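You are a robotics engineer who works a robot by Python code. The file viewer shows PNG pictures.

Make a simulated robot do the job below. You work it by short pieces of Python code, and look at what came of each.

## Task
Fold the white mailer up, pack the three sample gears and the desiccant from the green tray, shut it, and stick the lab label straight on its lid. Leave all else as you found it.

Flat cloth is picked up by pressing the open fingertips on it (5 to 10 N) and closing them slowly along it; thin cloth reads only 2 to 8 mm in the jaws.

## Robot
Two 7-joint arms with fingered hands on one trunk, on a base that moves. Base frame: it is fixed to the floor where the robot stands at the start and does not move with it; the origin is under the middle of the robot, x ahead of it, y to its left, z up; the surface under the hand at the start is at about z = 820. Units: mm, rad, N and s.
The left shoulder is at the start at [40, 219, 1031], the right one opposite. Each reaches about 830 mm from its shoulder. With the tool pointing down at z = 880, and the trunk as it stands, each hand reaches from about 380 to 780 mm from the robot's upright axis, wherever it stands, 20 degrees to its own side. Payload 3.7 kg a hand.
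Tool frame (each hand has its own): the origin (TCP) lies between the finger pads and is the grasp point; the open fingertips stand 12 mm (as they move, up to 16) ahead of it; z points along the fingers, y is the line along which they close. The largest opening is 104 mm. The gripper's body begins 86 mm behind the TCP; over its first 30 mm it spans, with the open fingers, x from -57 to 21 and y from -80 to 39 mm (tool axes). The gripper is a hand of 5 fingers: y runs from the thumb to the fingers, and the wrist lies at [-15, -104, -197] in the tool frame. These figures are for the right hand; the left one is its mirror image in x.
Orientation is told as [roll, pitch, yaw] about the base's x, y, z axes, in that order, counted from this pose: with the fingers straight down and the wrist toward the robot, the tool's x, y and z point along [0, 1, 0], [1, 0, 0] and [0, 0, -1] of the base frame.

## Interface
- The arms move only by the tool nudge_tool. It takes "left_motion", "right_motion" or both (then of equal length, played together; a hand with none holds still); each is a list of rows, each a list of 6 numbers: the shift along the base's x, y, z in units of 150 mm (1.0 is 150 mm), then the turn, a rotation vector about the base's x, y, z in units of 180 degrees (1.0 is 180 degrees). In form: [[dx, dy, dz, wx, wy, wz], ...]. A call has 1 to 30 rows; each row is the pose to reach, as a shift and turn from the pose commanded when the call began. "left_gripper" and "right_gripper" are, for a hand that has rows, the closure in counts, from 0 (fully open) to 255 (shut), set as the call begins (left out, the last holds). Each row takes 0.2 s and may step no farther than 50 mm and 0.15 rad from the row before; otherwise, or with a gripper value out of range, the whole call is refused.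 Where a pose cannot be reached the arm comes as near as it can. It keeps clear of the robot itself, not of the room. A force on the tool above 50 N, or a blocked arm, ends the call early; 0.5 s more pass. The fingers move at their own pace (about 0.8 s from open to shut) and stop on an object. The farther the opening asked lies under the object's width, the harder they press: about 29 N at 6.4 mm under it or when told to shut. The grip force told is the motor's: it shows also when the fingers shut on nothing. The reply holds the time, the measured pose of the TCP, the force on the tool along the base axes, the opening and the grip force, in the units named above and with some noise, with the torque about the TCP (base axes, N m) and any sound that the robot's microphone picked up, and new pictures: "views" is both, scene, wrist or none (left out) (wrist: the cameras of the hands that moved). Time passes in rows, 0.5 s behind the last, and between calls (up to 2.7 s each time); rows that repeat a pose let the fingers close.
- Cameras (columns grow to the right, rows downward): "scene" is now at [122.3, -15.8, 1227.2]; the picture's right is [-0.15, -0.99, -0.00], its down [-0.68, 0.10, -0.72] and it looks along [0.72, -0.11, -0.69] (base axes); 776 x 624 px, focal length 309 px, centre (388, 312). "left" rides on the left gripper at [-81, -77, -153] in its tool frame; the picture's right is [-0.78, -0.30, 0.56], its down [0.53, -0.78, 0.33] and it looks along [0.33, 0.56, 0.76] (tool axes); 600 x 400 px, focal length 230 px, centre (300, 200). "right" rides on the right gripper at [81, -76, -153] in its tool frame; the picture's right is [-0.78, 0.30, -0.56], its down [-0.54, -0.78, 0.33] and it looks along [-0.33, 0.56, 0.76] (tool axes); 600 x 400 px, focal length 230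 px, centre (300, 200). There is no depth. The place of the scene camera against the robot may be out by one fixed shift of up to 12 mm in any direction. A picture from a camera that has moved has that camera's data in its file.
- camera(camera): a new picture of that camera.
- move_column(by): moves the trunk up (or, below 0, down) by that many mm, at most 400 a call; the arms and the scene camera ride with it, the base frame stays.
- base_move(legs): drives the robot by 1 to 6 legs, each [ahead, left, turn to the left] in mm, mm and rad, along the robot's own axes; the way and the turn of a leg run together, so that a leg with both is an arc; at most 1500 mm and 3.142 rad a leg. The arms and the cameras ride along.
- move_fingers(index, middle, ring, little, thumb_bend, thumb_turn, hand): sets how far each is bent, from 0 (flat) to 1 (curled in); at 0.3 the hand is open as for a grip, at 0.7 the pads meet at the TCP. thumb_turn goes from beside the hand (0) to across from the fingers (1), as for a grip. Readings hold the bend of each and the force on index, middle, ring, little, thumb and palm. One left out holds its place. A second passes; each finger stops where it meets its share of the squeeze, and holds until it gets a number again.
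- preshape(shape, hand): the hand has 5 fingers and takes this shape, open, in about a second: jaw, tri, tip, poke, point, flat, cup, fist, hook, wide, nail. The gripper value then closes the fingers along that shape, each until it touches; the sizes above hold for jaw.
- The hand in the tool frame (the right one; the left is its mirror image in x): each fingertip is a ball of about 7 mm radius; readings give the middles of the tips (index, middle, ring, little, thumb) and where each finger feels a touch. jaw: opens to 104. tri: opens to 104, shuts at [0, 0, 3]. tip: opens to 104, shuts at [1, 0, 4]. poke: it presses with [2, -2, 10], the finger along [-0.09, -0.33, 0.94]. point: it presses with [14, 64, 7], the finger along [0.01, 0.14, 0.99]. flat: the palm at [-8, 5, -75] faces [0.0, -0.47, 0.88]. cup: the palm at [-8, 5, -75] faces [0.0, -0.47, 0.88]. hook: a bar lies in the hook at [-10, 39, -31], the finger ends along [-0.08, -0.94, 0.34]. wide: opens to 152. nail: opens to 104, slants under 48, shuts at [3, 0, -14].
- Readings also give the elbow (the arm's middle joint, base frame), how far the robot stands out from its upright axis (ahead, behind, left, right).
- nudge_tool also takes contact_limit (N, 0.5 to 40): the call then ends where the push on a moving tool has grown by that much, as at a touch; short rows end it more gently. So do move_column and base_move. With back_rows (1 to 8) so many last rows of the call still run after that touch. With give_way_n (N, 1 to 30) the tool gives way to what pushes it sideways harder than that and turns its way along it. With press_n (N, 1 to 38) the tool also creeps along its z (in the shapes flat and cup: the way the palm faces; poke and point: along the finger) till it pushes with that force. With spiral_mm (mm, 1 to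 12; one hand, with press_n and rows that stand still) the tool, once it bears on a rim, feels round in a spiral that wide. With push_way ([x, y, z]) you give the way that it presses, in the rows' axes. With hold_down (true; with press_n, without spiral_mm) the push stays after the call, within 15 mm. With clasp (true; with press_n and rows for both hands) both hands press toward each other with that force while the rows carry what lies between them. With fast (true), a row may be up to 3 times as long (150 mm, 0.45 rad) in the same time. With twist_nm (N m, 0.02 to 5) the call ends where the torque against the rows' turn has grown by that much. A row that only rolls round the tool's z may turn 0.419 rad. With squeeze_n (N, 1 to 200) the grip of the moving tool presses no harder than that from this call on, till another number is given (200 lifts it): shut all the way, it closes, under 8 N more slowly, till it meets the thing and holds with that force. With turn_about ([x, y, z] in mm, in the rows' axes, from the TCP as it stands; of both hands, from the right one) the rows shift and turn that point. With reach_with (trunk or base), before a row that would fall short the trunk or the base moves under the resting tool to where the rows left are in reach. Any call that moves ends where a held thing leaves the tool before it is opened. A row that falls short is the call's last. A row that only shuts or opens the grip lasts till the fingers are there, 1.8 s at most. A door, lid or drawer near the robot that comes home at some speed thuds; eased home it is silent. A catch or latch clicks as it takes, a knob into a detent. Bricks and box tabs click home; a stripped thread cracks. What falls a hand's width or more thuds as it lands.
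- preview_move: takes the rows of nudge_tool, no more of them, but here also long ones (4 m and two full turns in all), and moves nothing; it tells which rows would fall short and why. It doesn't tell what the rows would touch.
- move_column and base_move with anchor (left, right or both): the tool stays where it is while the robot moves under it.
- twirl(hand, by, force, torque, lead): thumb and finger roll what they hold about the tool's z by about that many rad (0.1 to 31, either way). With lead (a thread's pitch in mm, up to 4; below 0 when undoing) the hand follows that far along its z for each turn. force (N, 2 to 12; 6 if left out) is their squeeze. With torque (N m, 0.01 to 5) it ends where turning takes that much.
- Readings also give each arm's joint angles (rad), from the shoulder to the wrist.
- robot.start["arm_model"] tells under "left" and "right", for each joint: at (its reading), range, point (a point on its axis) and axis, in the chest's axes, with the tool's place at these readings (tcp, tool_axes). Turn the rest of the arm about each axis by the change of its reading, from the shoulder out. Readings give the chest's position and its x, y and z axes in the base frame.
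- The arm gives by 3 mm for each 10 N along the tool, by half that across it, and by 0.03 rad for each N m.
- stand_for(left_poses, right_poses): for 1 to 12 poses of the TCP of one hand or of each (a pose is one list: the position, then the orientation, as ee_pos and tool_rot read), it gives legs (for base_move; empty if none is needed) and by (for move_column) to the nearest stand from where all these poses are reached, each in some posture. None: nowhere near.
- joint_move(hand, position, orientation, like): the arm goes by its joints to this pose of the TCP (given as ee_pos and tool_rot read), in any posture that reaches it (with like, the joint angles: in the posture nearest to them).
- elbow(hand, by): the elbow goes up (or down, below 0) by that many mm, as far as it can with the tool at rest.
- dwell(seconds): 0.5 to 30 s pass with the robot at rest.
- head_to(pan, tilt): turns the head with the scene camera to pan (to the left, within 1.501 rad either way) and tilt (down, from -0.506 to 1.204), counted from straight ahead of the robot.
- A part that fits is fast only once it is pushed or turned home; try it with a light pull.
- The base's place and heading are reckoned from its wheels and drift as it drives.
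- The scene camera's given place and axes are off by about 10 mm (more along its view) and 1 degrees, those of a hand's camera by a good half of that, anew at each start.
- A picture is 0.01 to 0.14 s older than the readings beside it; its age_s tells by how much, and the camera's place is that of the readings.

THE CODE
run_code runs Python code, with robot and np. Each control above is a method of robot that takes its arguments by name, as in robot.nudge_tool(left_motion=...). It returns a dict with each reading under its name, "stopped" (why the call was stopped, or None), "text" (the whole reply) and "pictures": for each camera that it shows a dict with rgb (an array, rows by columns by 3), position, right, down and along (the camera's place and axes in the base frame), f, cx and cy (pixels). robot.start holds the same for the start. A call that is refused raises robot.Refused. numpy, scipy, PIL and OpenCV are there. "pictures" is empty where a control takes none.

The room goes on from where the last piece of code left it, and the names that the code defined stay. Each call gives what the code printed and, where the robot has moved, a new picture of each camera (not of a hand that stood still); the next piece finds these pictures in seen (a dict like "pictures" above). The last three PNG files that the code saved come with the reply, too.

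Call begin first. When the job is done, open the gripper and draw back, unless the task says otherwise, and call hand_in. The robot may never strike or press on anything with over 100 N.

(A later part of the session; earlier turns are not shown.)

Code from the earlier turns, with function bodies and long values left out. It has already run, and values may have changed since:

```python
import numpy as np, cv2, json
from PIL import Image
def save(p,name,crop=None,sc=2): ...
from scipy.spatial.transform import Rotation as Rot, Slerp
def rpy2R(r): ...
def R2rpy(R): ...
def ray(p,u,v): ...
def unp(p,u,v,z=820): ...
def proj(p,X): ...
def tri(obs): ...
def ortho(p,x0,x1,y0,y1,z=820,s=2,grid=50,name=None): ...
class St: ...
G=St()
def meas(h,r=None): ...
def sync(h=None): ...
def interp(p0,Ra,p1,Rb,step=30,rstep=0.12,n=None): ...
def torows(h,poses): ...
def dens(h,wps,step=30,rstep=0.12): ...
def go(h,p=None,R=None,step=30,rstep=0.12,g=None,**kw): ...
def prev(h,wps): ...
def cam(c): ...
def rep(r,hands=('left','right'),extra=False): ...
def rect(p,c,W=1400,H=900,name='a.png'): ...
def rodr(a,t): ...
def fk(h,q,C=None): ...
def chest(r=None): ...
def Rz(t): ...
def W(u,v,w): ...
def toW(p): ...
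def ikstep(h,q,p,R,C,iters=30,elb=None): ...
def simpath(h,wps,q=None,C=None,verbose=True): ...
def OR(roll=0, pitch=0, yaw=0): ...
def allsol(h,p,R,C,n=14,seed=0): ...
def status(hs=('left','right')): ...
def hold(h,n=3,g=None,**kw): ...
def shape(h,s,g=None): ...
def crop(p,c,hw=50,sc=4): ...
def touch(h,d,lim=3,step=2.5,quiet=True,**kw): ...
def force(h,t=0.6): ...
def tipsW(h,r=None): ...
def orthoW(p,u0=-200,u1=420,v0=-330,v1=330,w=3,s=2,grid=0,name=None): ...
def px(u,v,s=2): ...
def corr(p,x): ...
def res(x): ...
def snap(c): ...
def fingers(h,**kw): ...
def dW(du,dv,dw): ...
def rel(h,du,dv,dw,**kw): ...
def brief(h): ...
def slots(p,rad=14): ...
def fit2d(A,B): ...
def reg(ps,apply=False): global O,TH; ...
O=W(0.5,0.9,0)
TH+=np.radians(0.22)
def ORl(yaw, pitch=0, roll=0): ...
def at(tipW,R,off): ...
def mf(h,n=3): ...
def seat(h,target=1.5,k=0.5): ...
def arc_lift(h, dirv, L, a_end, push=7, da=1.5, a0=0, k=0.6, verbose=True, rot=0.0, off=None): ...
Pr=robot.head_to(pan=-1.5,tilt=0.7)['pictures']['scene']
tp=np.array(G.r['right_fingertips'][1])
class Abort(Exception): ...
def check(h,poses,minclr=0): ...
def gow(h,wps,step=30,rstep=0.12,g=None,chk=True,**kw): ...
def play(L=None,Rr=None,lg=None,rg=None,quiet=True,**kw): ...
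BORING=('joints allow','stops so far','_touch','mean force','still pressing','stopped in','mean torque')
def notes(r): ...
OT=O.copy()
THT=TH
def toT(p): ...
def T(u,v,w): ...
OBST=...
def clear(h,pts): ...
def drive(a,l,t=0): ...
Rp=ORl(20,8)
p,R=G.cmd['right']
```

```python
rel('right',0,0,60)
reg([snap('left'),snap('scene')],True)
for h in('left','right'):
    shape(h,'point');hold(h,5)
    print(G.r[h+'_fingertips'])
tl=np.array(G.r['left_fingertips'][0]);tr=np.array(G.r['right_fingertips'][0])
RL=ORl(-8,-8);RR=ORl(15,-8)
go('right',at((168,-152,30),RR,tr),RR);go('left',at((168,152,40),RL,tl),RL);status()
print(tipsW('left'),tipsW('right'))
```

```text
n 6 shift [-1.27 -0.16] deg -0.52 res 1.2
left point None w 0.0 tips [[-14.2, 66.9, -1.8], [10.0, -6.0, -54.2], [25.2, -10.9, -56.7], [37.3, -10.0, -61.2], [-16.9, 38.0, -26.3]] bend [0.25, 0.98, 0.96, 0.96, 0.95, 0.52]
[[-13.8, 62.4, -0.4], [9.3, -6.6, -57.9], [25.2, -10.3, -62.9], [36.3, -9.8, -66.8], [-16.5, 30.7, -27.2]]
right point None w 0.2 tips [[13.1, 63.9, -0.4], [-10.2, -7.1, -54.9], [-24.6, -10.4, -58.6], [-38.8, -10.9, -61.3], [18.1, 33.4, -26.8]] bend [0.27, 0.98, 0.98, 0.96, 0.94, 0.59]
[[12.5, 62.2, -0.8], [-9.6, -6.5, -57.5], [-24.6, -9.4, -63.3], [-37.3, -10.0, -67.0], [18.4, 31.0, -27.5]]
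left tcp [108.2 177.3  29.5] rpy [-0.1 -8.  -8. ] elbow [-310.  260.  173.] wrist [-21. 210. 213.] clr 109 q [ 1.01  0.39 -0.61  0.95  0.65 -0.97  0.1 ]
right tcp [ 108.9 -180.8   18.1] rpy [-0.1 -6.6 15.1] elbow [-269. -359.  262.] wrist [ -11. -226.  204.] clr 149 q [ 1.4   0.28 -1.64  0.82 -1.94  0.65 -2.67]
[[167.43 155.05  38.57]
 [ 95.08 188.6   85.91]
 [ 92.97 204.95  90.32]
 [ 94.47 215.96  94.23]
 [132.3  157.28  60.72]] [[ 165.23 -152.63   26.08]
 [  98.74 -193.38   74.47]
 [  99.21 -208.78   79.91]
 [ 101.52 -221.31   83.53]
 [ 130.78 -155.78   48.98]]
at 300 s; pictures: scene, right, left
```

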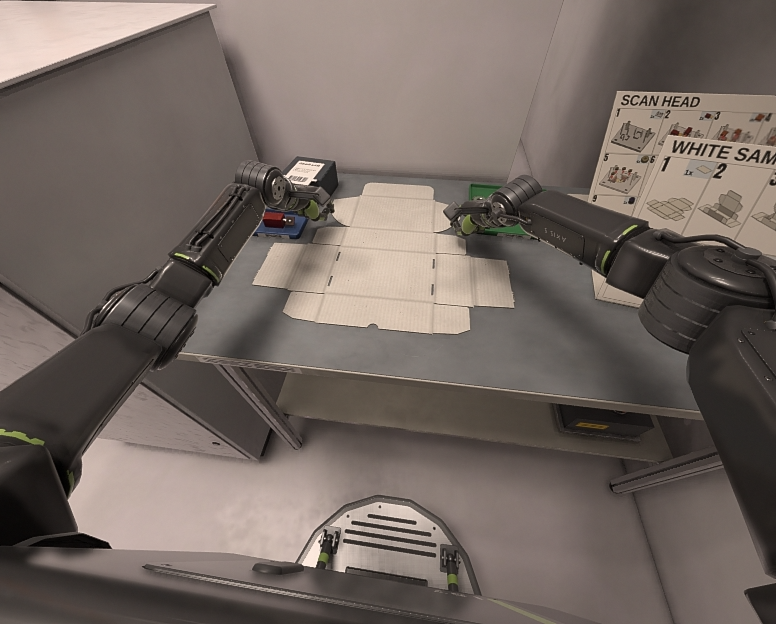

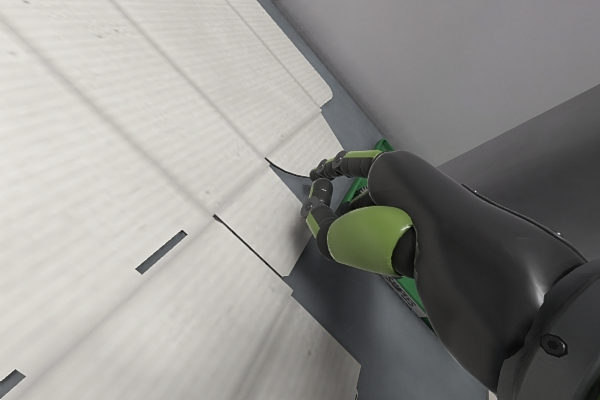

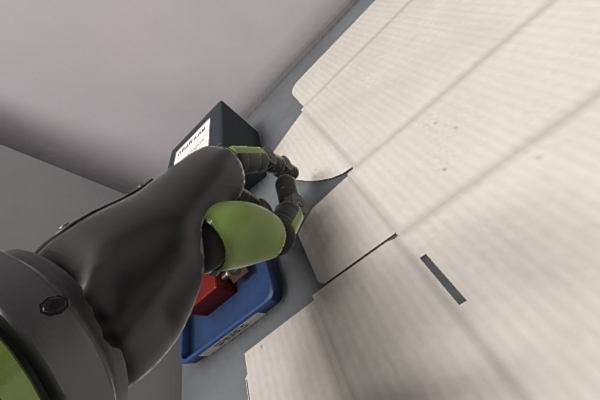

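```python
def resync(h,n=2):
    ps=[];Rs=[]
    for i in range(n):
        hold(h,1);p,R=meas(h);ps.append(p);Rs.append(R)
    G.cmd[h]=(np.mean(ps,0),Rot.from_matrix(Rs).mean().as_matrix())
def goP(h,p,R,**kw):
    go(h,p,R,**kw);resync(h);return go(h,p,R)
for h,R_,t_,v in(('left',RL,tl,152),('right',RR,tr,-152)):
    goP(h,at((166,v,16),R_,t_),R_)
    touch(h,(0,0,-14),2.5,1.0);seat(h,1.0)
def both(dl,dr,step=3,**kw):
    L=dens('left',[(G.cmd['left'][0]+dW(*dl),None)],step);Rr=dens('right',[(G.cmd['right'][0]+dW(*dr),None)],step)
    return play(L=L,Rr=Rr,**kw)
for i in range(3):
    both((-12,0,0),(-12,0,0),2,contact_limit=8);play(L=[G.cmd['left']]*3,Rr=[G.cmd['right']]*3);brief('left');brief('right')
orthoW(snap('scene'),-300,400,-330,330,s=1.2,grid=50,name='a.png');
```

```text
l tcp [107.5 174.1  -4. ] F [-0.2  0.2  1.4] ff [1.1, 0.0, 0.0, 0.1, 0.0, 0.0] touch [(0, [168.0, 152.3, -0.3])] th [131.5 154.1  27.2] ix [166.2 152.    6.1] None
r tcp [ 110.3 -178.8   -3.5] F [ 0.4 -0.   1.5] ff [1.6, 0.0, 0.1, 0.1, 0.1, 0.1] touch [(0, [166.7, -149.6, 0.1])] th [ 131.5 -154.3   28.1] ix [ 166.7 -149.5    5.1] None
l tcp [ 94.5 174.1  -2.6] F [ 1.1 -0.2  1.5] ff [1.9, 0.2, 0.1, 0.0, 0.0, 0.0] touch [(0, [152.3, 152.2, 2.2])] th [118.5 154.1  28.7] ix [154.4 151.3   5.5] None
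r tcp [  99.9 -179.6   -3.6] F [0.7 0.7 2.3] ff [2.1, 0.0, 0.0, 0.0, 0.0, 0.0] touch [(0, [156.4, -149.7, 0.4])] th [ 121.1 -155.    28. ] ix [ 155.7 -149.9    5. ] None
l tcp [ 82.9 172.5  -1.8] F [0.7 0.1 1.3] ff [1.7, 0.0, 0.0, 0.0, 0.0, 0.0] touch [(0, [141.4, 149.9, 2.3])] th [107.  152.5  29.5] ix [142.6 149.7   6.5] None
r tcp [  85.6 -178.1   -3. ] F [ 1.4 -0.5  1.9] ff [2.3, 0.0, 0.1, 0.0, 0.0, 0.0] touch [(0, [140.8, -148.8, 0.3])] th [ 106.8 -153.5   28.7] ix [ 142.  -148.3    6.1] None
l tcp [ 69.2 173.1  -2.6] F [ 0.4 -0.   1.9] ff [2.2, 0.0, 0.0, 0.0, 0.0, 0.0] touch [(0, [127.5, 151.3, 1.1])] th [ 93.2 153.1  28.7] ix [128.8 150.1   5.6] None
r tcp [  73.5 -179.9   -3.4] F [1.8 0.  2.3] ff [2.6, 0.0, 0.0, 0.0, 0.0, 0.0] touch [(0, [127.8, -151.0, 0.1])] th [  94.8 -155.3   28.2] ix [ 128.5 -151.3    5.5] None
at 321 s; pictures: scene, right, left, a.png
```

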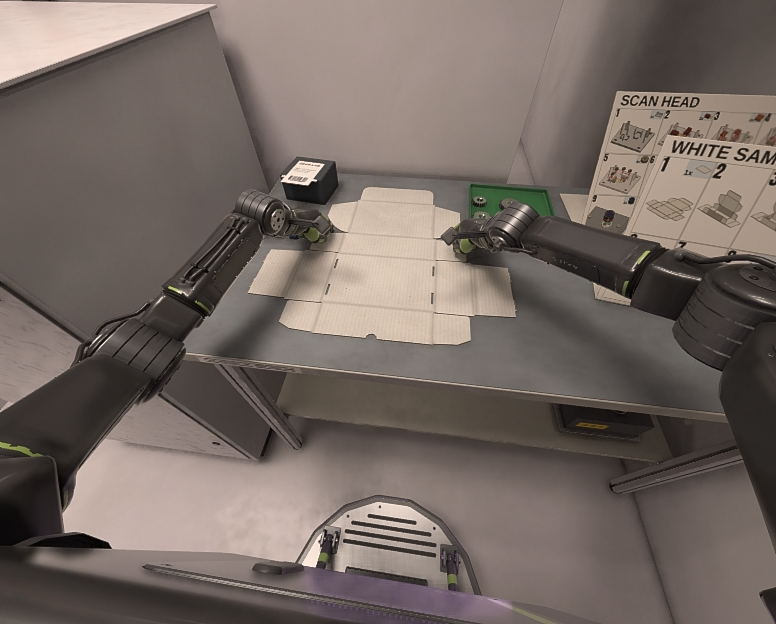

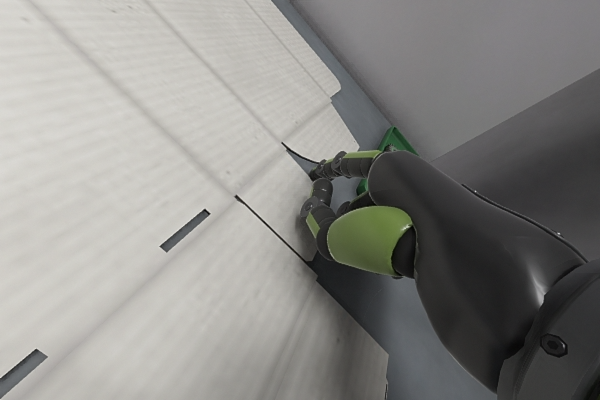

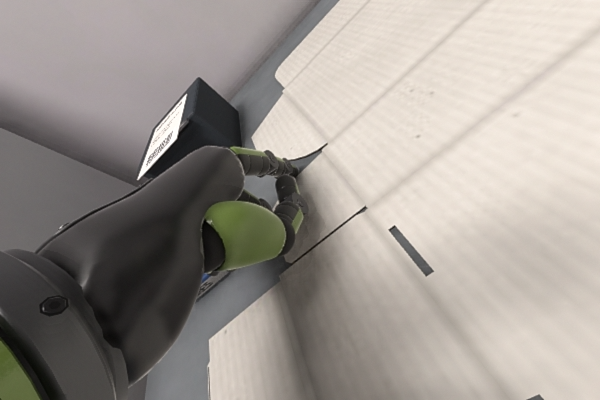

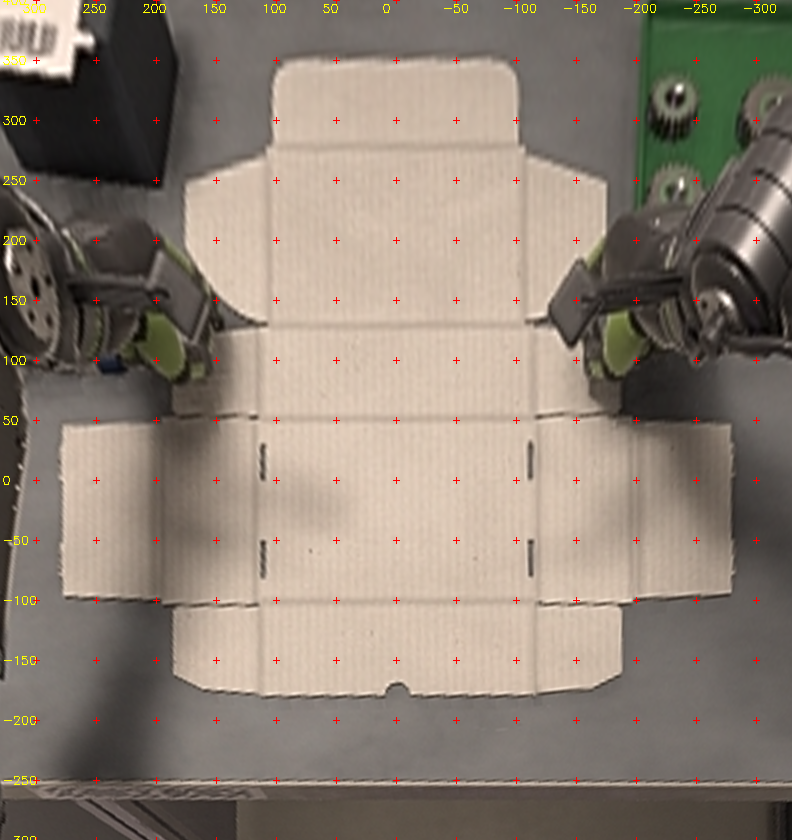

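```python
for h in('left','right'):
    ps=dens(h,[(G.cmd[h][0]+dW(-172,0,0),None)],10);check(h,ps)
for i in range(5):
    both((-34.4,0,0),(-34.4,0,0),3,contact_limit=8)
    if G.r['stopped']:print(G.r['stopped']);break
    seat('left',1.5);seat('right',1.5)
status()
orthoW(snap('scene'),-400,300,-330,330,s=1.2,grid=50,name='a.png');
```

```text
l tcp [ 36.3 173.   -2.8] F [ 1.4 -0.1  1.4] ff [2.1, 0.0, 0.0, 0.0, 0.1, 0.0] touch [(0, [92.6, 151.5, 0.7])] th [ 60.3 153.   28.5] ix [ 94.  150.9   4.4] None
r tcp [  37.4 -179.8   -3. ] F [1.1 0.2 1.5] ff [2.1, 0.0, 0.0, 0.1, 0.1, 0.0] touch [(0, [91.2, -151.0, 1.1])] th [  58.6 -155.1   28.6] ix [  91.8 -151.2    5.3] None
l tcp [  1.6 172.9  -2.3] F [ 1.  -0.1  1.7] ff [1.8, 0.0, 0.1, 0.0, 0.1, 0.0] touch [(0, [59.6, 150.5, 1.3])] th [ 25.6 152.9  29. ] ix [ 60.3 150.2   6.8] None
r tcp [   5.9 -178.3   -3. ] F [0.8 0.3 2.1] ff [2.5, 0.0, 0.1, 0.0, 0.0, 0.0] touch [(0, [61.6, -149.4, 1.1])] th [  27.1 -153.7   28.6] ix [  61.6 -149.3    6.2] None
l tcp [-33.6 172.9  -3.1] F [-0.3 -0.2  1.8] ff [1.3, 0.1, 0.1, 0.1, 0.0, 0.1] touch [(0, [24.6, 149.9, -0.2])] th [ -9.6 152.9  28.2] ix [ 25.5 150.    5.8] None
r tcp [ -30.  -179.    -2.3] F [0.2 0.1 1. ] ff [1.7, 0.0, 0.0, 0.0, 0.0, 0.1] touch [(0, [27.7, -148.5, 0.9])] th [  -8.8 -154.4   29.3] ix [  27.3 -149.8    6.7] None
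l tcp [-67.7 174.1  -3.3] F [-0.  -0.4  1. ] ff [1.8, 0.0, 0.1, 0.0, 0.1, 0.1] touch [(0, [-8.4, 151.2, -0.8])] th [-43.6 154.   28. ] ix [ -8.9 151.6   5.6] None
r tcp [ -65.6 -178.4   -1.7] F [ 0.4 -0.1  2. ] ff [2.8, 0.1, 0.1, 0.1, 0.0, 0.1] touch [(0, [-10.2, -149.1, 2.0])] th [ -44.4 -153.7   29.9] ix [  -9.6 -150.2    7. ] None
l tcp [-100.1  173.6   -3. ] F [ 0.9 -0.2  1.3] ff [2.0, 0.0, 0.0, 0.0, 0.1, 0.0] touch [(0, [-43.1, 151.3, 0.4])] th [-76.1 153.7  28.3] ix [-41.8 151.6   5.7] None
r tcp [ -99.2 -177.4   -2.3] F [ 0.6 -0.1  0.9] ff [1.0, 0.0, 0.1, 0.0, 0.1, 0.0] touch [(0, [-44.7, -147.4, 0.4])] th [ -78.  -152.7   29.2] ix [ -44.2 -147.9    6.3] None
left tcp [-100.6  173.8   -3. ] rpy [-0.2 -8.1 -8. ] elbow [-466.  364.  105.] wrist [-231.  207.  177.] clr 90 q [ 0.37  0.76 -0.47  1.96  0.51 -1.17  0.52]
right tcp [ -99.2 -177.4   -2.3] rpy [-0.1 -8.  15. ] elbow [-337. -487.  244.] wrist [-223. -225.  179.] clr 124 q [ 1.27  0.74 -1.67  1.92 -2.65  1.   -1.88]
at 361 s; pictures: scene, right, left, a.png
```

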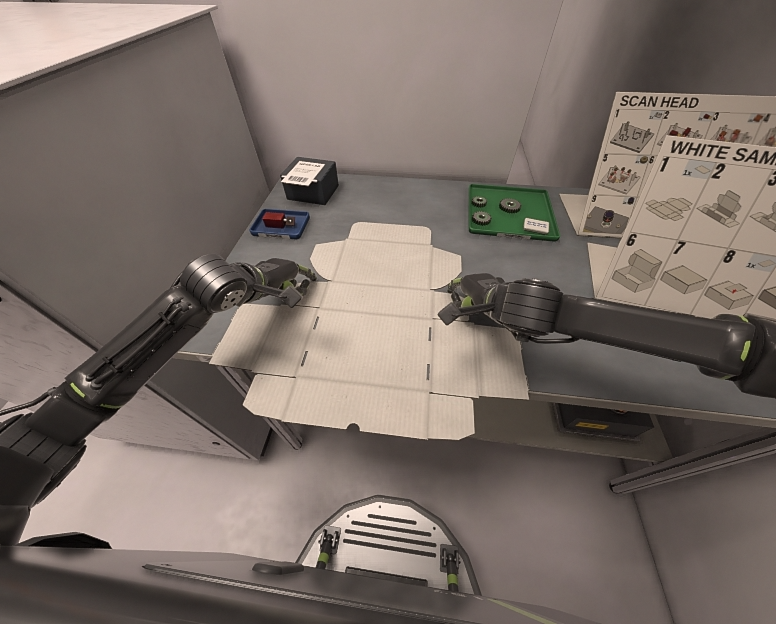

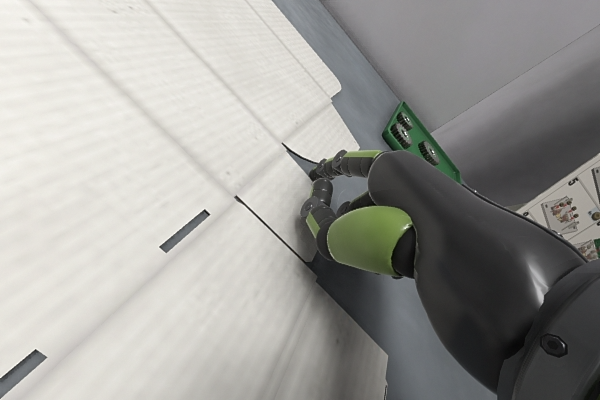

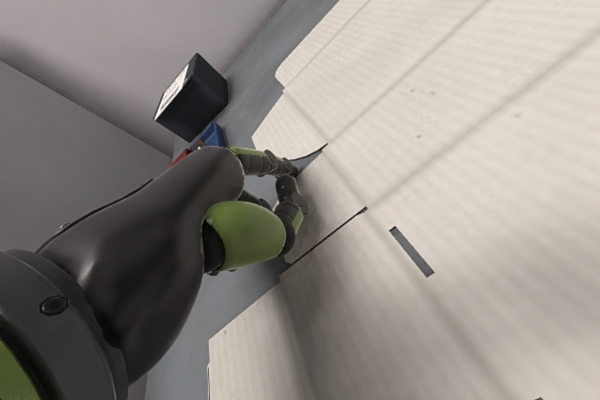

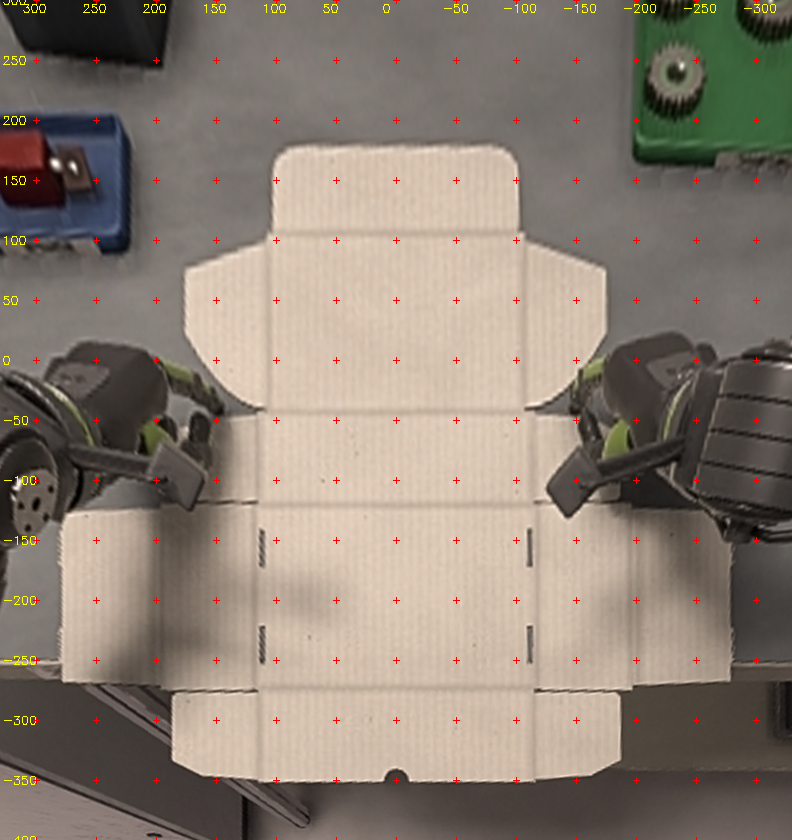

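```python
both((5,0,3),(5,0,3),3);both((110,0,110),(110,0,110),25)
O=W(-196,0,0)
drive(-100,0)
G.r=robot.head_to(pan=0.12,tilt=0.9)
for c in('left','right','scene'): reg([snap(c)])
reg([snap('left'),snap('right')],True)
status()
for yaw,pt in((-90,0),(-75,0),(-60,0)):
    print(yaw);S=allsol('left',W(105,30,12),ORl(yaw,pt),chest(),20)
    print([(tuple(toW(s[1][3]).round().astype(int).tolist()),int(clear('left',s[1]))) for s in S])
    simpath('left',[(W(105,30,60),ORl(yaw,pt)),(W(105,30,12),ORl(yaw,pt))])
```

```text
chest [-709.04  -69.42  319.3 ] [-246.8, -297.2, -0.089] None
few [((np.float64(40.7), np.float64(111.3)), (np.float64(39.043648208469065), np.float64(111.95363735070575)))]
few [((np.float64(40.7), np.float64(-111.3)), (np.float64(38.36666666666667), np.float64(-109.63333333333333)))]
n 4 shift [-0.53  0.6 ] deg 0.11 res 0.7
n 2 shift [-2.    1.28] deg -0.18 res 0.5
left tcp [111.1 173.2 108.6] rpy [ 0.  -8.  -7.7] elbow [-257.  318.  161.] wrist [-17. 207. 291.] clr 108 q [ 0.87  0.59 -0.51  1.57  0.65 -1.34  0.32]
right tcp [ 113.6 -179.   110.8] rpy [-0.1 -7.9 15.3] elbow [-204. -452.  307.] wrist [ -10. -227.  293.] clr 238 q [ 1.52  0.59 -1.59  1.53 -2.18  0.95 -2.27]
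-90
[((-168, 186, 235), 154), ((-172, 162, 215), 154), ((-165, 191, 248), 154), ((-167, 188, 238), 154)]
 err 0 q=[ 1.25  0.17 -0.71  0.59  1.35 -1.54 -1.31] elbow=[-168.  187.  236.] wrist=[120. 135. 257.]
 err 0 q=[ 1.22  0.13 -0.72  0.47  1.34 -1.46 -1.42] elbow=[-170.  176.  224.] wrist=[120. 134. 209.]
-75
[((-197, 156, 161), 127), ((-183, 235, 218), 145), ((-188, 220, 195), 146), ((-183, 237, 222), 143)]
 err 0 q=[ 1.14  0.26 -0.69  0.89  1.27 -1.43 -0.95] elbow=[-184.  217.  203.] wrist=[ 92. 135. 257.]
 err 0 q=[ 1.08  0.24 -0.7   0.82  1.27 -1.35 -1.03] elbow=[-190.  210.  186.] wrist=[ 92. 135. 209.]
-60
[((-192, 268, 229), 118), ((-217, 131, 131), 114), ((-172, 253, 328), 124), ((-200, 252, 192), 136), ((-191, 269, 233), 117)]
 err 0 q=[ 1.06  0.31 -0.69  1.09  1.14 -1.34 -0.6 ] elbow=[-198.  233.  183.] wrist=[ 66. 128. 257.]
 err 0 q=[ 0.99  0.3  -0.7   1.04  1.13 -1.26 -0.67] elbow=[-206.  229.  165.] wrist=[ 66. 128. 209.]
at 366 s; pictures: scene, right, left
```

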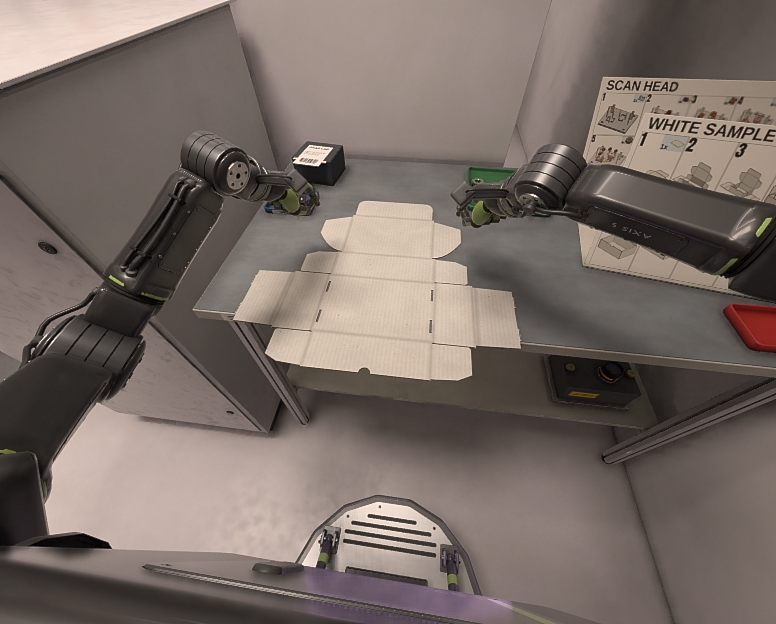

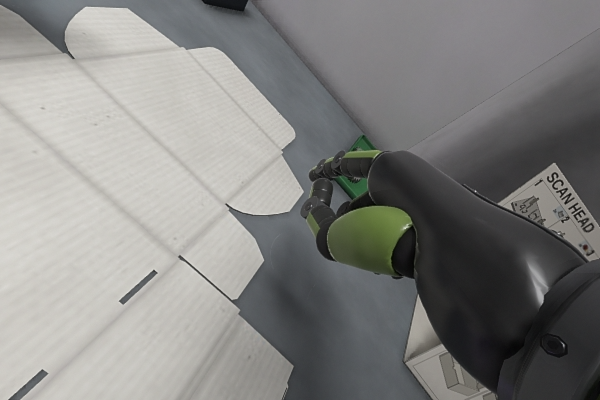

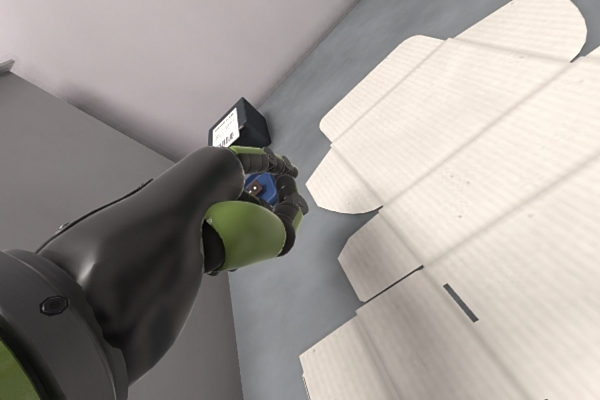

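```python
O=W(0.8,-0.5,0);TH+=np.radians(0.15)
shape('left','jaw',0)
RL=ORl(-78,-1.5)
go('left',W(104,25,40),RL)
r=robot.elbow(hand='left',by=90);G.r=r;notes(r);sync('left')
goP('left',W(104,25,19),RL)
touch('left',(0,0,-12),3,1.2)
hold('left',12,press_n=15,hold_down=True);brief('left')
shape('right','nail',140);hold('right',4);fingers('right',index=0.93);hold('right',6)
th=np.array(G.r['right_fingertips'][4]);print(G.r['right_fingertips'])
RR=ORl(10,-25)
gow('right',[(at((-120,-150,110),RR,th),RR),(at((-185,-60,40),RR,th),RR),(at((-185,-60,-14),RR,th),RR)]);status()
print(tipsW('right'))
```

```text
left jaw 0 w 101.7 tips [[-6.6, 58.3, 2.6], [11.1, 58.6, 4.3], [27.4, 58.8, 0.2], [43.4, 56.6, -19.0], [0.3, -59.2, 1.2]] bend [0.31, 0.3, 0.3, 0.3, 0.3, 0.97]
l tcp [102.4  25.4  12.8] F [-2.3  1.9 13.6] ff [0.0, 8.3, 0.1, 0.1, 6.1, 0.1] touch [(1, [124.0, -33.5, 3.2]), (4, [89.9, 84.3, 2.8])] th [90.4 84.3  8.8] ix [107.7 -33.1  12.3] None
right nail 140 w 47.6 tips [[0.8, 30.8, -14.1], [-9.2, -3.8, -47.4], [-25.0, -6.5, -56.0], [-35.8, -7.8, -61.4], [1.2, -31.6, -13.6]] bend [0.61, 0.93, 0.95, 0.96, 0.39, 1.0]
right tips [[5.8, -0.1, -27.3], [-9.2, -3.8, -47.4], [-25.0, -6.5, -56.0], [-35.8, -7.8, -61.4], [1.2, -31.6, -13.6]] bend [0.82, 0.93, 0.95, 0.96, 0.39, 1.0] None
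[[4.8, -14.5, -44.7], [-9.2, -3.8, -47.4], [-25.0, -6.5, -56.0], [-35.8, -7.8, -61.4], [1.2, -31.6, -13.6]]
left tcp [103.4  25.6  11.4] rpy [  0.1  -1.7 -78.2] elbow [-172.  240.  264.] wrist [ 92. 136. 207.] clr 137 q [ 1.4   0.36 -1.63  0.79  2.16 -1.02 -1.16]
right tcp [-151.2  -54.9  -13.1] rpy [ -0.1 -25.2  10. ] elbow [-162. -247.  314.] wrist [-327.  -99.  121.] clr 231 q [ 1.62 -0.1  -2.43  2.21 -2.86  1.74 -0.61]
[[-183.76  -55.67   21.16]
 [-172.95  -67.98   28.18]
 [-176.25  -84.58   34.84]
 [-177.82  -95.81   39.19]
 [-185.32  -59.66  -14.26]]
at 392 s; pictures: scene, right, left
```

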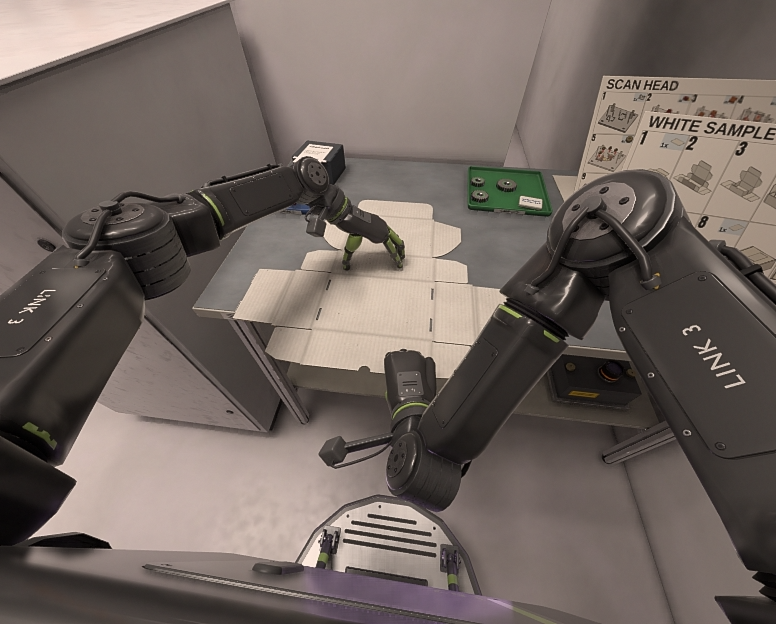

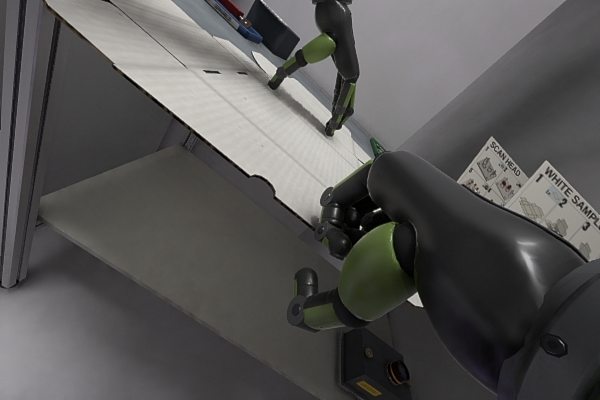

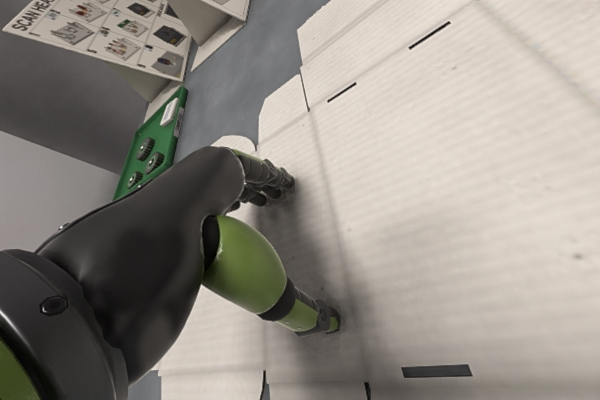

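```python
r=robot.elbow(hand='right',by=-90);G.r=r;notes(r);sync('right')
go('right',at((-139,-55,-13),RR,th),RR,step=8);brief('right')
def arcpt(hinge,a,rad,offn,sgn):
    # panel leaves the hinge toward sgn*u when flat; a deg raised; offn = distance on the outer side
    a=np.radians(a);d=np.array([sgn*np.cos(a),np.sin(a)]);n=np.array([sgn*np.sin(a),-np.cos(a)])
    return np.array(hinge)+d*rad+n*offn,d,n
for a in range(4,50,4):
    c,d,n=arcpt((76.5,1.5),a,215,8.5,-1);R_=ORl(10,-25+a*0.5)
    go('right',at((c[0],-55,c[1]),R_,th),R_,step=5);f=mf('right')
    print(a,'Fn %.2f Fal %.2f'%(f[[0,2]]@n,f[[0,2]]@d),G.r['right_finger forces'],G.r['left_finger forces'])
    if a==32:break
```

```text
*** right hand out of reach, approached as far as the arm can row 1
r tcp [-105.2  -50.5  -13.2] F [-2.4 -0.3  0.6] ff [0.1, 0.0, 0.1, 0.0, 1.2, 0.1] touch [(4, [-155.4, -63.1, 0.2])] th [-140.3  -55.9  -14.2] ix [-137.7  -51.3   21.1] None
4 Fn 0.26 Fal 1.91 [0.1, 0.1, 0.1, 0.0, 2.0, 0.0] [0.0, 6.1, 0.2, 0.0, 8.4, 0.0]
8 Fn 0.48 Fal 1.92 [0.1, 0.0, 0.1, 0.0, 1.7, 0.0] [0.0, 6.2, 0.0, 0.1, 9.0, 0.1]
12 Fn 0.83 Fal 1.83 [0.0, 0.0, 0.0, 0.0, 2.0, 0.0] [0.0, 6.3, 0.1, 0.0, 9.0, 0.1]
16 Fn 0.52 Fal 1.89 [0.1, 0.0, 0.0, 0.0, 2.4, 0.0] [0.0, 6.4, 0.0, 0.0, 9.1, 0.1]
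20 Fn 1.13 Fal 1.18 [0.1, 0.0, 0.0, 0.1, 2.0, 0.0] [0.1, 5.5, 0.1, 0.0, 9.7, 0.0]
24 Fn 1.03 Fal 0.86 [0.0, 0.0, 0.1, 0.1, 1.8, 0.1] [0.1, 7.3, 0.0, 0.0, 7.8, 0.1]
28 Fn 1.28 Fal -0.03 [0.0, 0.0, 0.0, 0.0, 1.3, 0.0] [0.1, 6.9, 0.0, 0.1, 8.6, 0.0]
32 Fn 1.39 Fal -0.51 [0.1, 0.0, 0.1, 0.0, 1.2, 0.0] [0.0, 6.1, 0.0, 0.0, 9.3, 0.0]
at 412 s; pictures: scene, right
```

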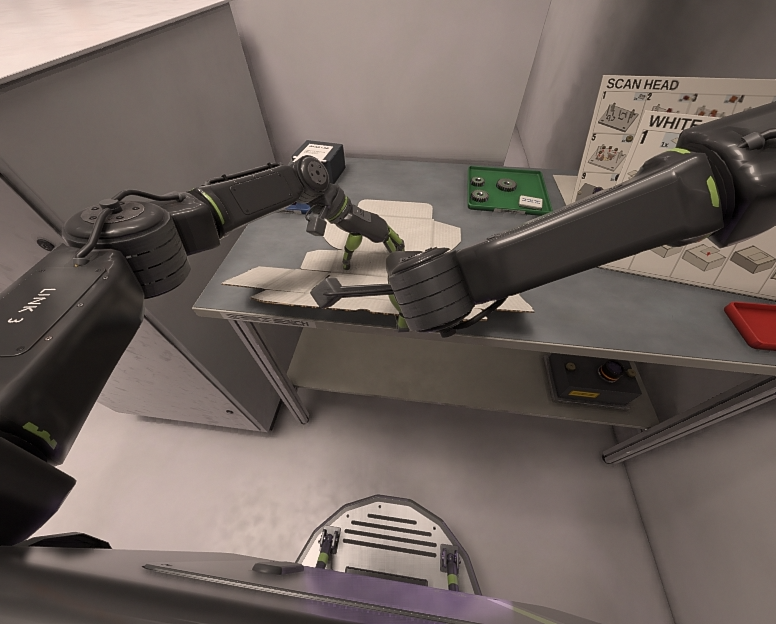

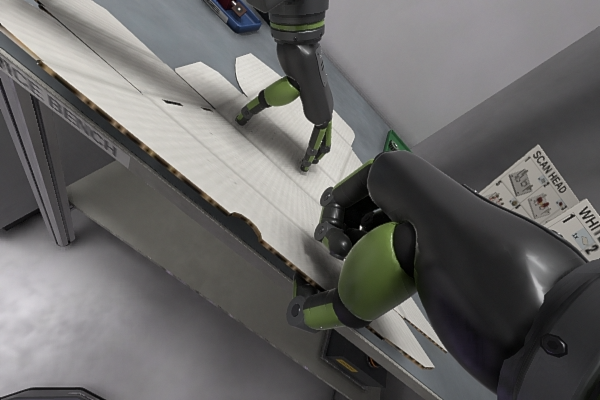

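```python
status()
for a in (38,44,50,44,38,32,26,20):
    c,d,n=arcpt((76.5,1.5),a,214,8.5,-1);R_=ORl(10,-25+a*0.5)
    go('right',at((c[0],-55,c[1]),R_,th),R_,step=5);f=mf('right',4)
    print(a,'Fn %.2f Fal %.2f'%(f[[0,2]]@n,f[[0,2]]@d),G.r['right_finger forces'],G.r['left_finger forces'])
    if a==50: pk=snap('scene');save(pk,'a.png',(150,100,650,400),2)
    if a<50 and sum(G.r['right_finger forces'])<0.35:break
```

```text
left tcp [104.3  24.6  11.9] rpy [  0.1  -1.5 -78.1] elbow [-173.  241.  266.] wrist [ 95. 136. 208.] clr 138 q [ 1.41  0.35 -1.64  0.78  2.17 -1.02 -1.16]
right tcp [-76.  -50.9  99.3] rpy [ 0.2 -9.  10. ] elbow [-181. -347.  412.] wrist [-207.  -88.  279.] clr 262 q [ 1.91  0.25 -2.02  2.11 -2.31  1.25 -1.21]
38 Fn 1.05 Fal 0.45 [0.0, 0.1, 0.0, 0.1, 1.1, 0.0] [0.0, 6.0, 0.0, 0.0, 9.4, 0.1]
44 Fn 0.89 Fal 0.05 [0.1, 0.0, 0.0, 0.1, 1.1, 0.0] [0.1, 6.3, 0.1, 0.0, 9.3, 0.0]
50 Fn 1.21 Fal -0.71 [0.0, 0.1, 0.1, 0.0, 1.0, 0.0] [0.0, 4.5, 0.1, 0.0, 11.1, 0.0]
44 Fn 0.96 Fal 0.36 [0.0, 0.0, 0.0, 0.0, 0.8, 0.1] [0.0, 5.9, 0.0, 0.0, 9.5, 0.0]
38 Fn 0.48 Fal 0.15 [0.0, 0.1, 0.0, 0.0, 0.7, 0.0] [0.1, 6.3, 0.0, 0.1, 9.4, 0.0]
32 Fn 0.64 Fal 0.08 [0.0, 0.0, 0.0, 0.1, 0.5, 0.0] [0.0, 6.3, 0.0, 0.1, 9.3, 0.1]
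26 Fn 0.30 Fal 0.57 [0.0, 0.0, 0.0, 0.0, 0.7, 0.1] [0.0, 5.1, 0.0, 0.0, 10.8, 0.0]
20 Fn -0.10 Fal -0.27 [0.0, 0.0, 0.0, 0.1, 0.0, 0.1] [0.0, 7.2, 0.0, 0.0, 8.6, 0.1]
at 434 s; pictures: scene, right, a.png
```

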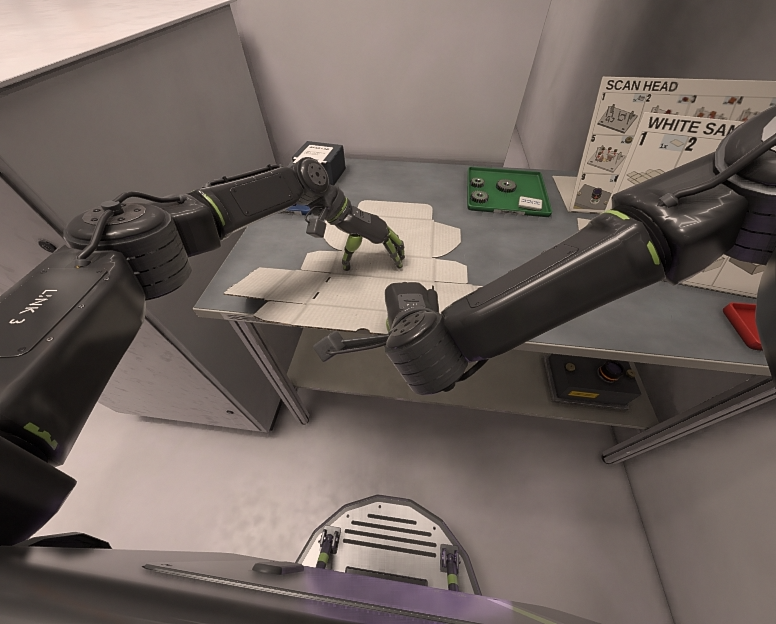

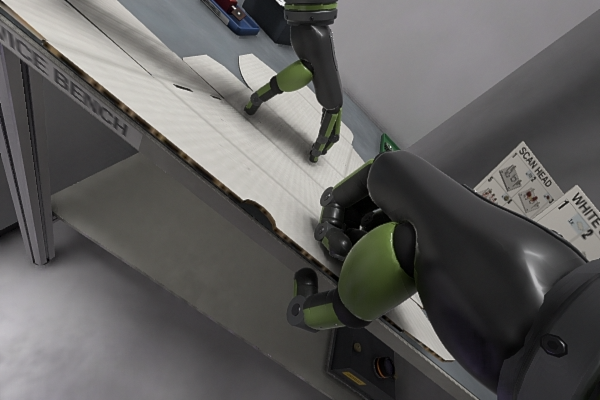

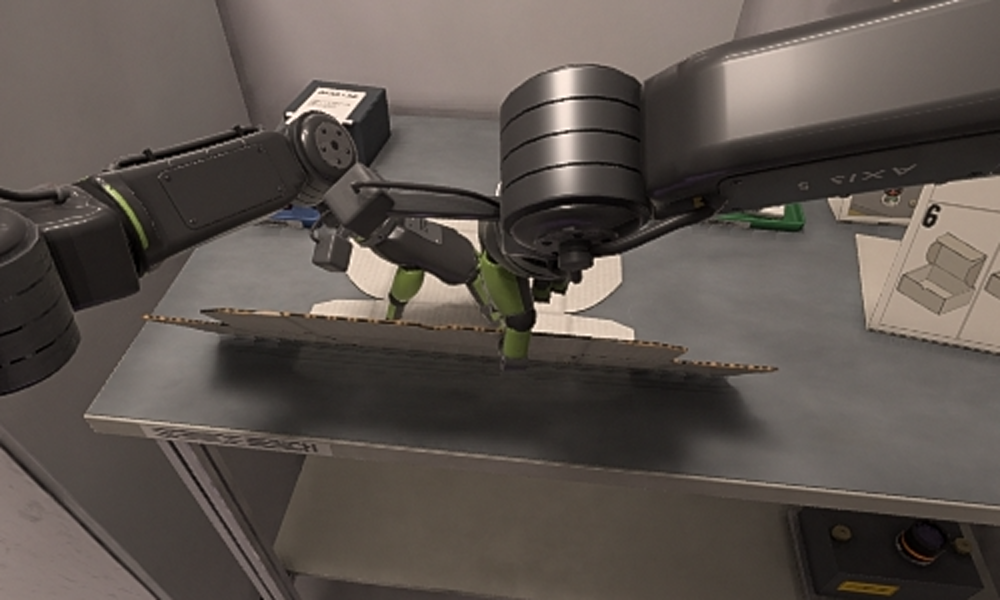

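```python
rel('right',-30,0,-12,step=8)
gow('right',[(W(-170,-200,140),ORl(20,-15)),(W(-60,-330,170),ORl(30,-15))])
rel('left',0,0,6,step=1);hold('left',3,0);rel('left',0,0,24,step=2);rel('left',0,10,70,step=10)
r=robot.elbow(hand='right',by=-130);G.r=r;notes(r);sync('right');status()
```

```text
Traceback (most recent call last):
  File "code48", line 3, in <module>
    gow('right',[(W(-170,-200,140),ORl(20,-15)),(W(-60,-330,170),ORl(30,-15))])
    ~~~^^^^^^^^^^^^^^^^^^^^^^^^^^^^^^^^^^^^^^^^^^^^^^^^^^^^^^^^^^^^^^^^^^^^^^^^
  File "code39", line 15, in gow
    if chk and (np.linalg.norm(ps[-1][0]-G.cmd[h][0])>8 or len(ps)>4): check(h,ps)
                                                                       ~~~~~^^^^^^
  File "code39", line 12, in check
    if worst>4 or clr<min(minclr,c0-3): raise Abort('%s reach err %.0f clr %.0f q=%s elbow=%s'%(h,worst,clr,q,toW(pts[3])))
                                        ^^^^^^^^^^^^^^^^^^^^^^^^^^^^^^^^^^^^^^^^^^^^^^^^^^^^^^^^^^^^^^^^^^^^^^^^^^^^^^^^^^^
Abort: right reach err 74 clr 263 q=[ 2.5   1.35 -2.53  2.17 -1.74  0.56 -2.78] elbow=[-416.83 -594.19  372.03]
at 438 s; pictures: scene, right
```

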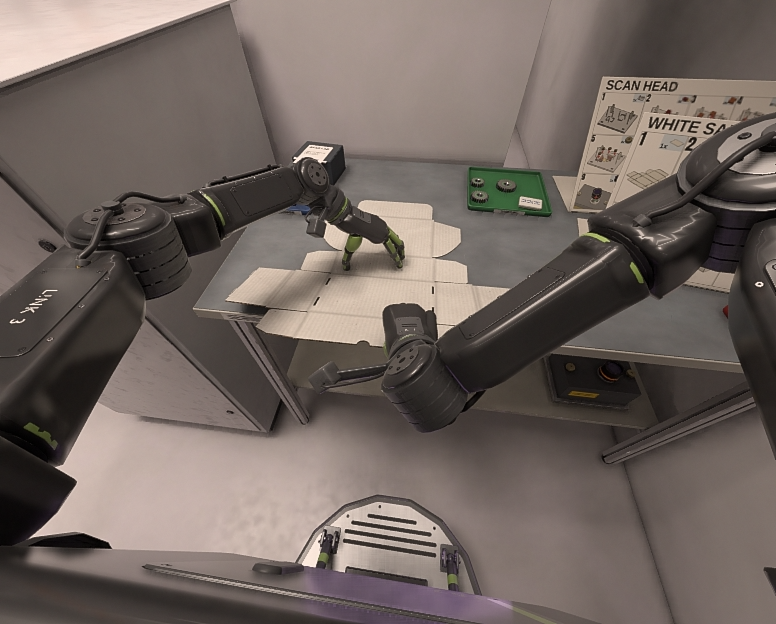

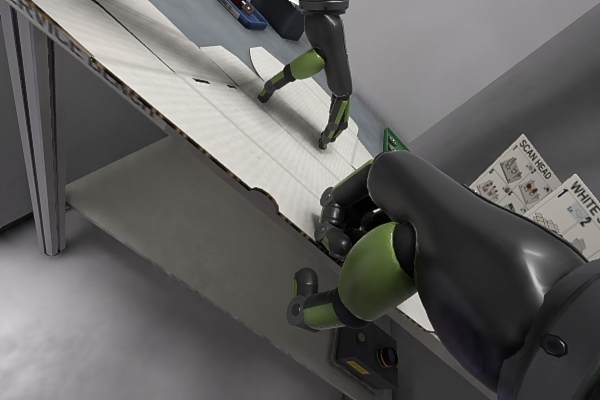

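```python
def hinge_angle(p,px_,P0,axis,d0,rad,along,lo=-10,hi=200):
    # point = P0 + axis*along + rad*(d0 cos a + up sin a)
    best=None
    for a in np.arange(lo,hi,0.5):
        X=np.array(P0,float)+np.array(axis,float)*along+rad*(np.array(d0,float)*np.cos(np.radians(a))+np.array([0,0,1.])*np.sin(np.radians(a)))
        e=np.linalg.norm(proj(p,W(*X))-px_)
        if best is None or e<best[1]:best=(a,e)
    return best
ps=snap('scene');print(hinge_angle(ps,(227,301),(76.5,0,3),(0,1,0),(-1,0,0),147,279))
print(mf('right',5),G.r['right_finger forces']);status()
```

```text
(np.float64(16.5), np.float64(2.6536646904990246))
[ 0.09  0.3  -0.11] [0.0, 0.1, 0.1, 0.0, 0.1, 0.1]
left tcp [104.7  25.7  12.6] rpy [  0.2  -1.7 -78.1] elbow [-173.  239.  266.] wrist [ 95. 136. 208.] clr 138 q [ 1.4   0.35 -1.64  0.78  2.17 -1.02 -1.17]
right tcp [-124.2  -49.8   47. ] rpy [  0.1 -14.8   9.8] elbow [-164. -317.  365.] wrist [-271.  -90.  213.] clr 248 q [ 1.76  0.14 -2.13  2.24 -2.6   1.49 -0.95]
at 441 s; pictures: scene
```

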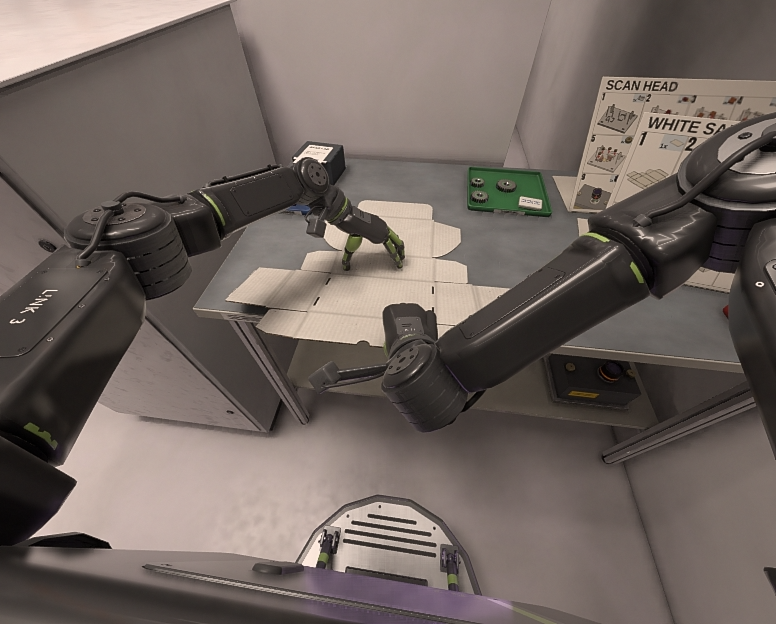

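```python
G.r=robot.dwell(seconds=8);pa=snap('scene')
go('right',at((*[arcpt((76.5,1.5),14,245,12,-1)[0][0]],-55,arcpt((76.5,1.5),14,245,12,-1)[0][1]),ORl(10,-18),th),ORl(10,-18),step=5)
pb=snap('scene')
for a in (14,24,34,44,55):
    c,d,n=arcpt((76.5,1.5),a,215,8.5 if a>14 else 12,-1);R_=ORl(10,-25+a*0.5)
    go('right',at((c[0],-55,c[1]),R_,th),R_,step=5)
for i in range(4):
    f=force('right',2.5)@Rz(TH);print('Fn %.2f Fal %.2f'%(f[[0,2]]@n,f[[0,2]]@d),G.r['right_finger forces'])
for a in (48,42,36,31,27):
    c,d,n=arcpt((76.5,1.5),a,214,8.5,-1);R_=ORl(10,-25+a*0.5)
    go('right',at((c[0],-55,c[1]),R_,th),R_,step=5);f=mf('right',4)
    print(a,'Fn %.2f Fal %.2f'%(f[[0,2]]@n,f[[0,2]]@d),G.r['right_finger forces'],G.r['left_finger forces'])
    if sum(G.r['right_finger forces'])<0.35:break
pc=snap('scene')
Image.fromarray(np.hstack([crop(q,(270,300),70,3) for q in (ps,pa,pb,pc)])).save('a.png')
```

```text
Fn 1.17 Fal -0.40 [0.1, 0.0, 0.0, 0.1, 1.0, 0.0]
Fn 0.76 Fal 0.17 [0.0, 0.0, 0.0, 0.0, 1.0, 0.1]
Fn 0.71 Fal -1.09 [0.1, 0.1, 0.0, 0.0, 1.0, 0.1]
Fn 1.85 Fal 0.44 [0.0, 0.0, 0.0, 0.0, 0.9, 0.1]
48 Fn 0.91 Fal 0.46 [0.1, 0.0, 0.0, 0.0, 0.8, 0.1] [0.1, 4.5, 0.0, 0.0, 10.6, 0.0]
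42 Fn 0.73 Fal 0.24 [0.0, 0.0, 0.1, 0.1, 0.6, 0.1] [0.0, 5.5, 0.1, 0.1, 9.5, 0.1]
36 Fn 0.14 Fal -0.08 [0.0, 0.0, 0.1, 0.0, 0.2, 0.1] [0.1, 5.9, 0.1, 0.0, 9.0, 0.0]
31 Fn -0.13 Fal -0.22 [0.1, 0.1, 0.0, 0.1, 0.0, 0.1] [0.0, 5.8, 0.1, 0.1, 9.4, 0.1]
27 Fn 0.14 Fal 0.03 [0.0, 0.0, 0.0, 0.0, 0.1, 0.0] [0.0, 6.0, 0.0, 0.0, 9.4, 0.0]
at 485 s; pictures: scene, right, a.png
```

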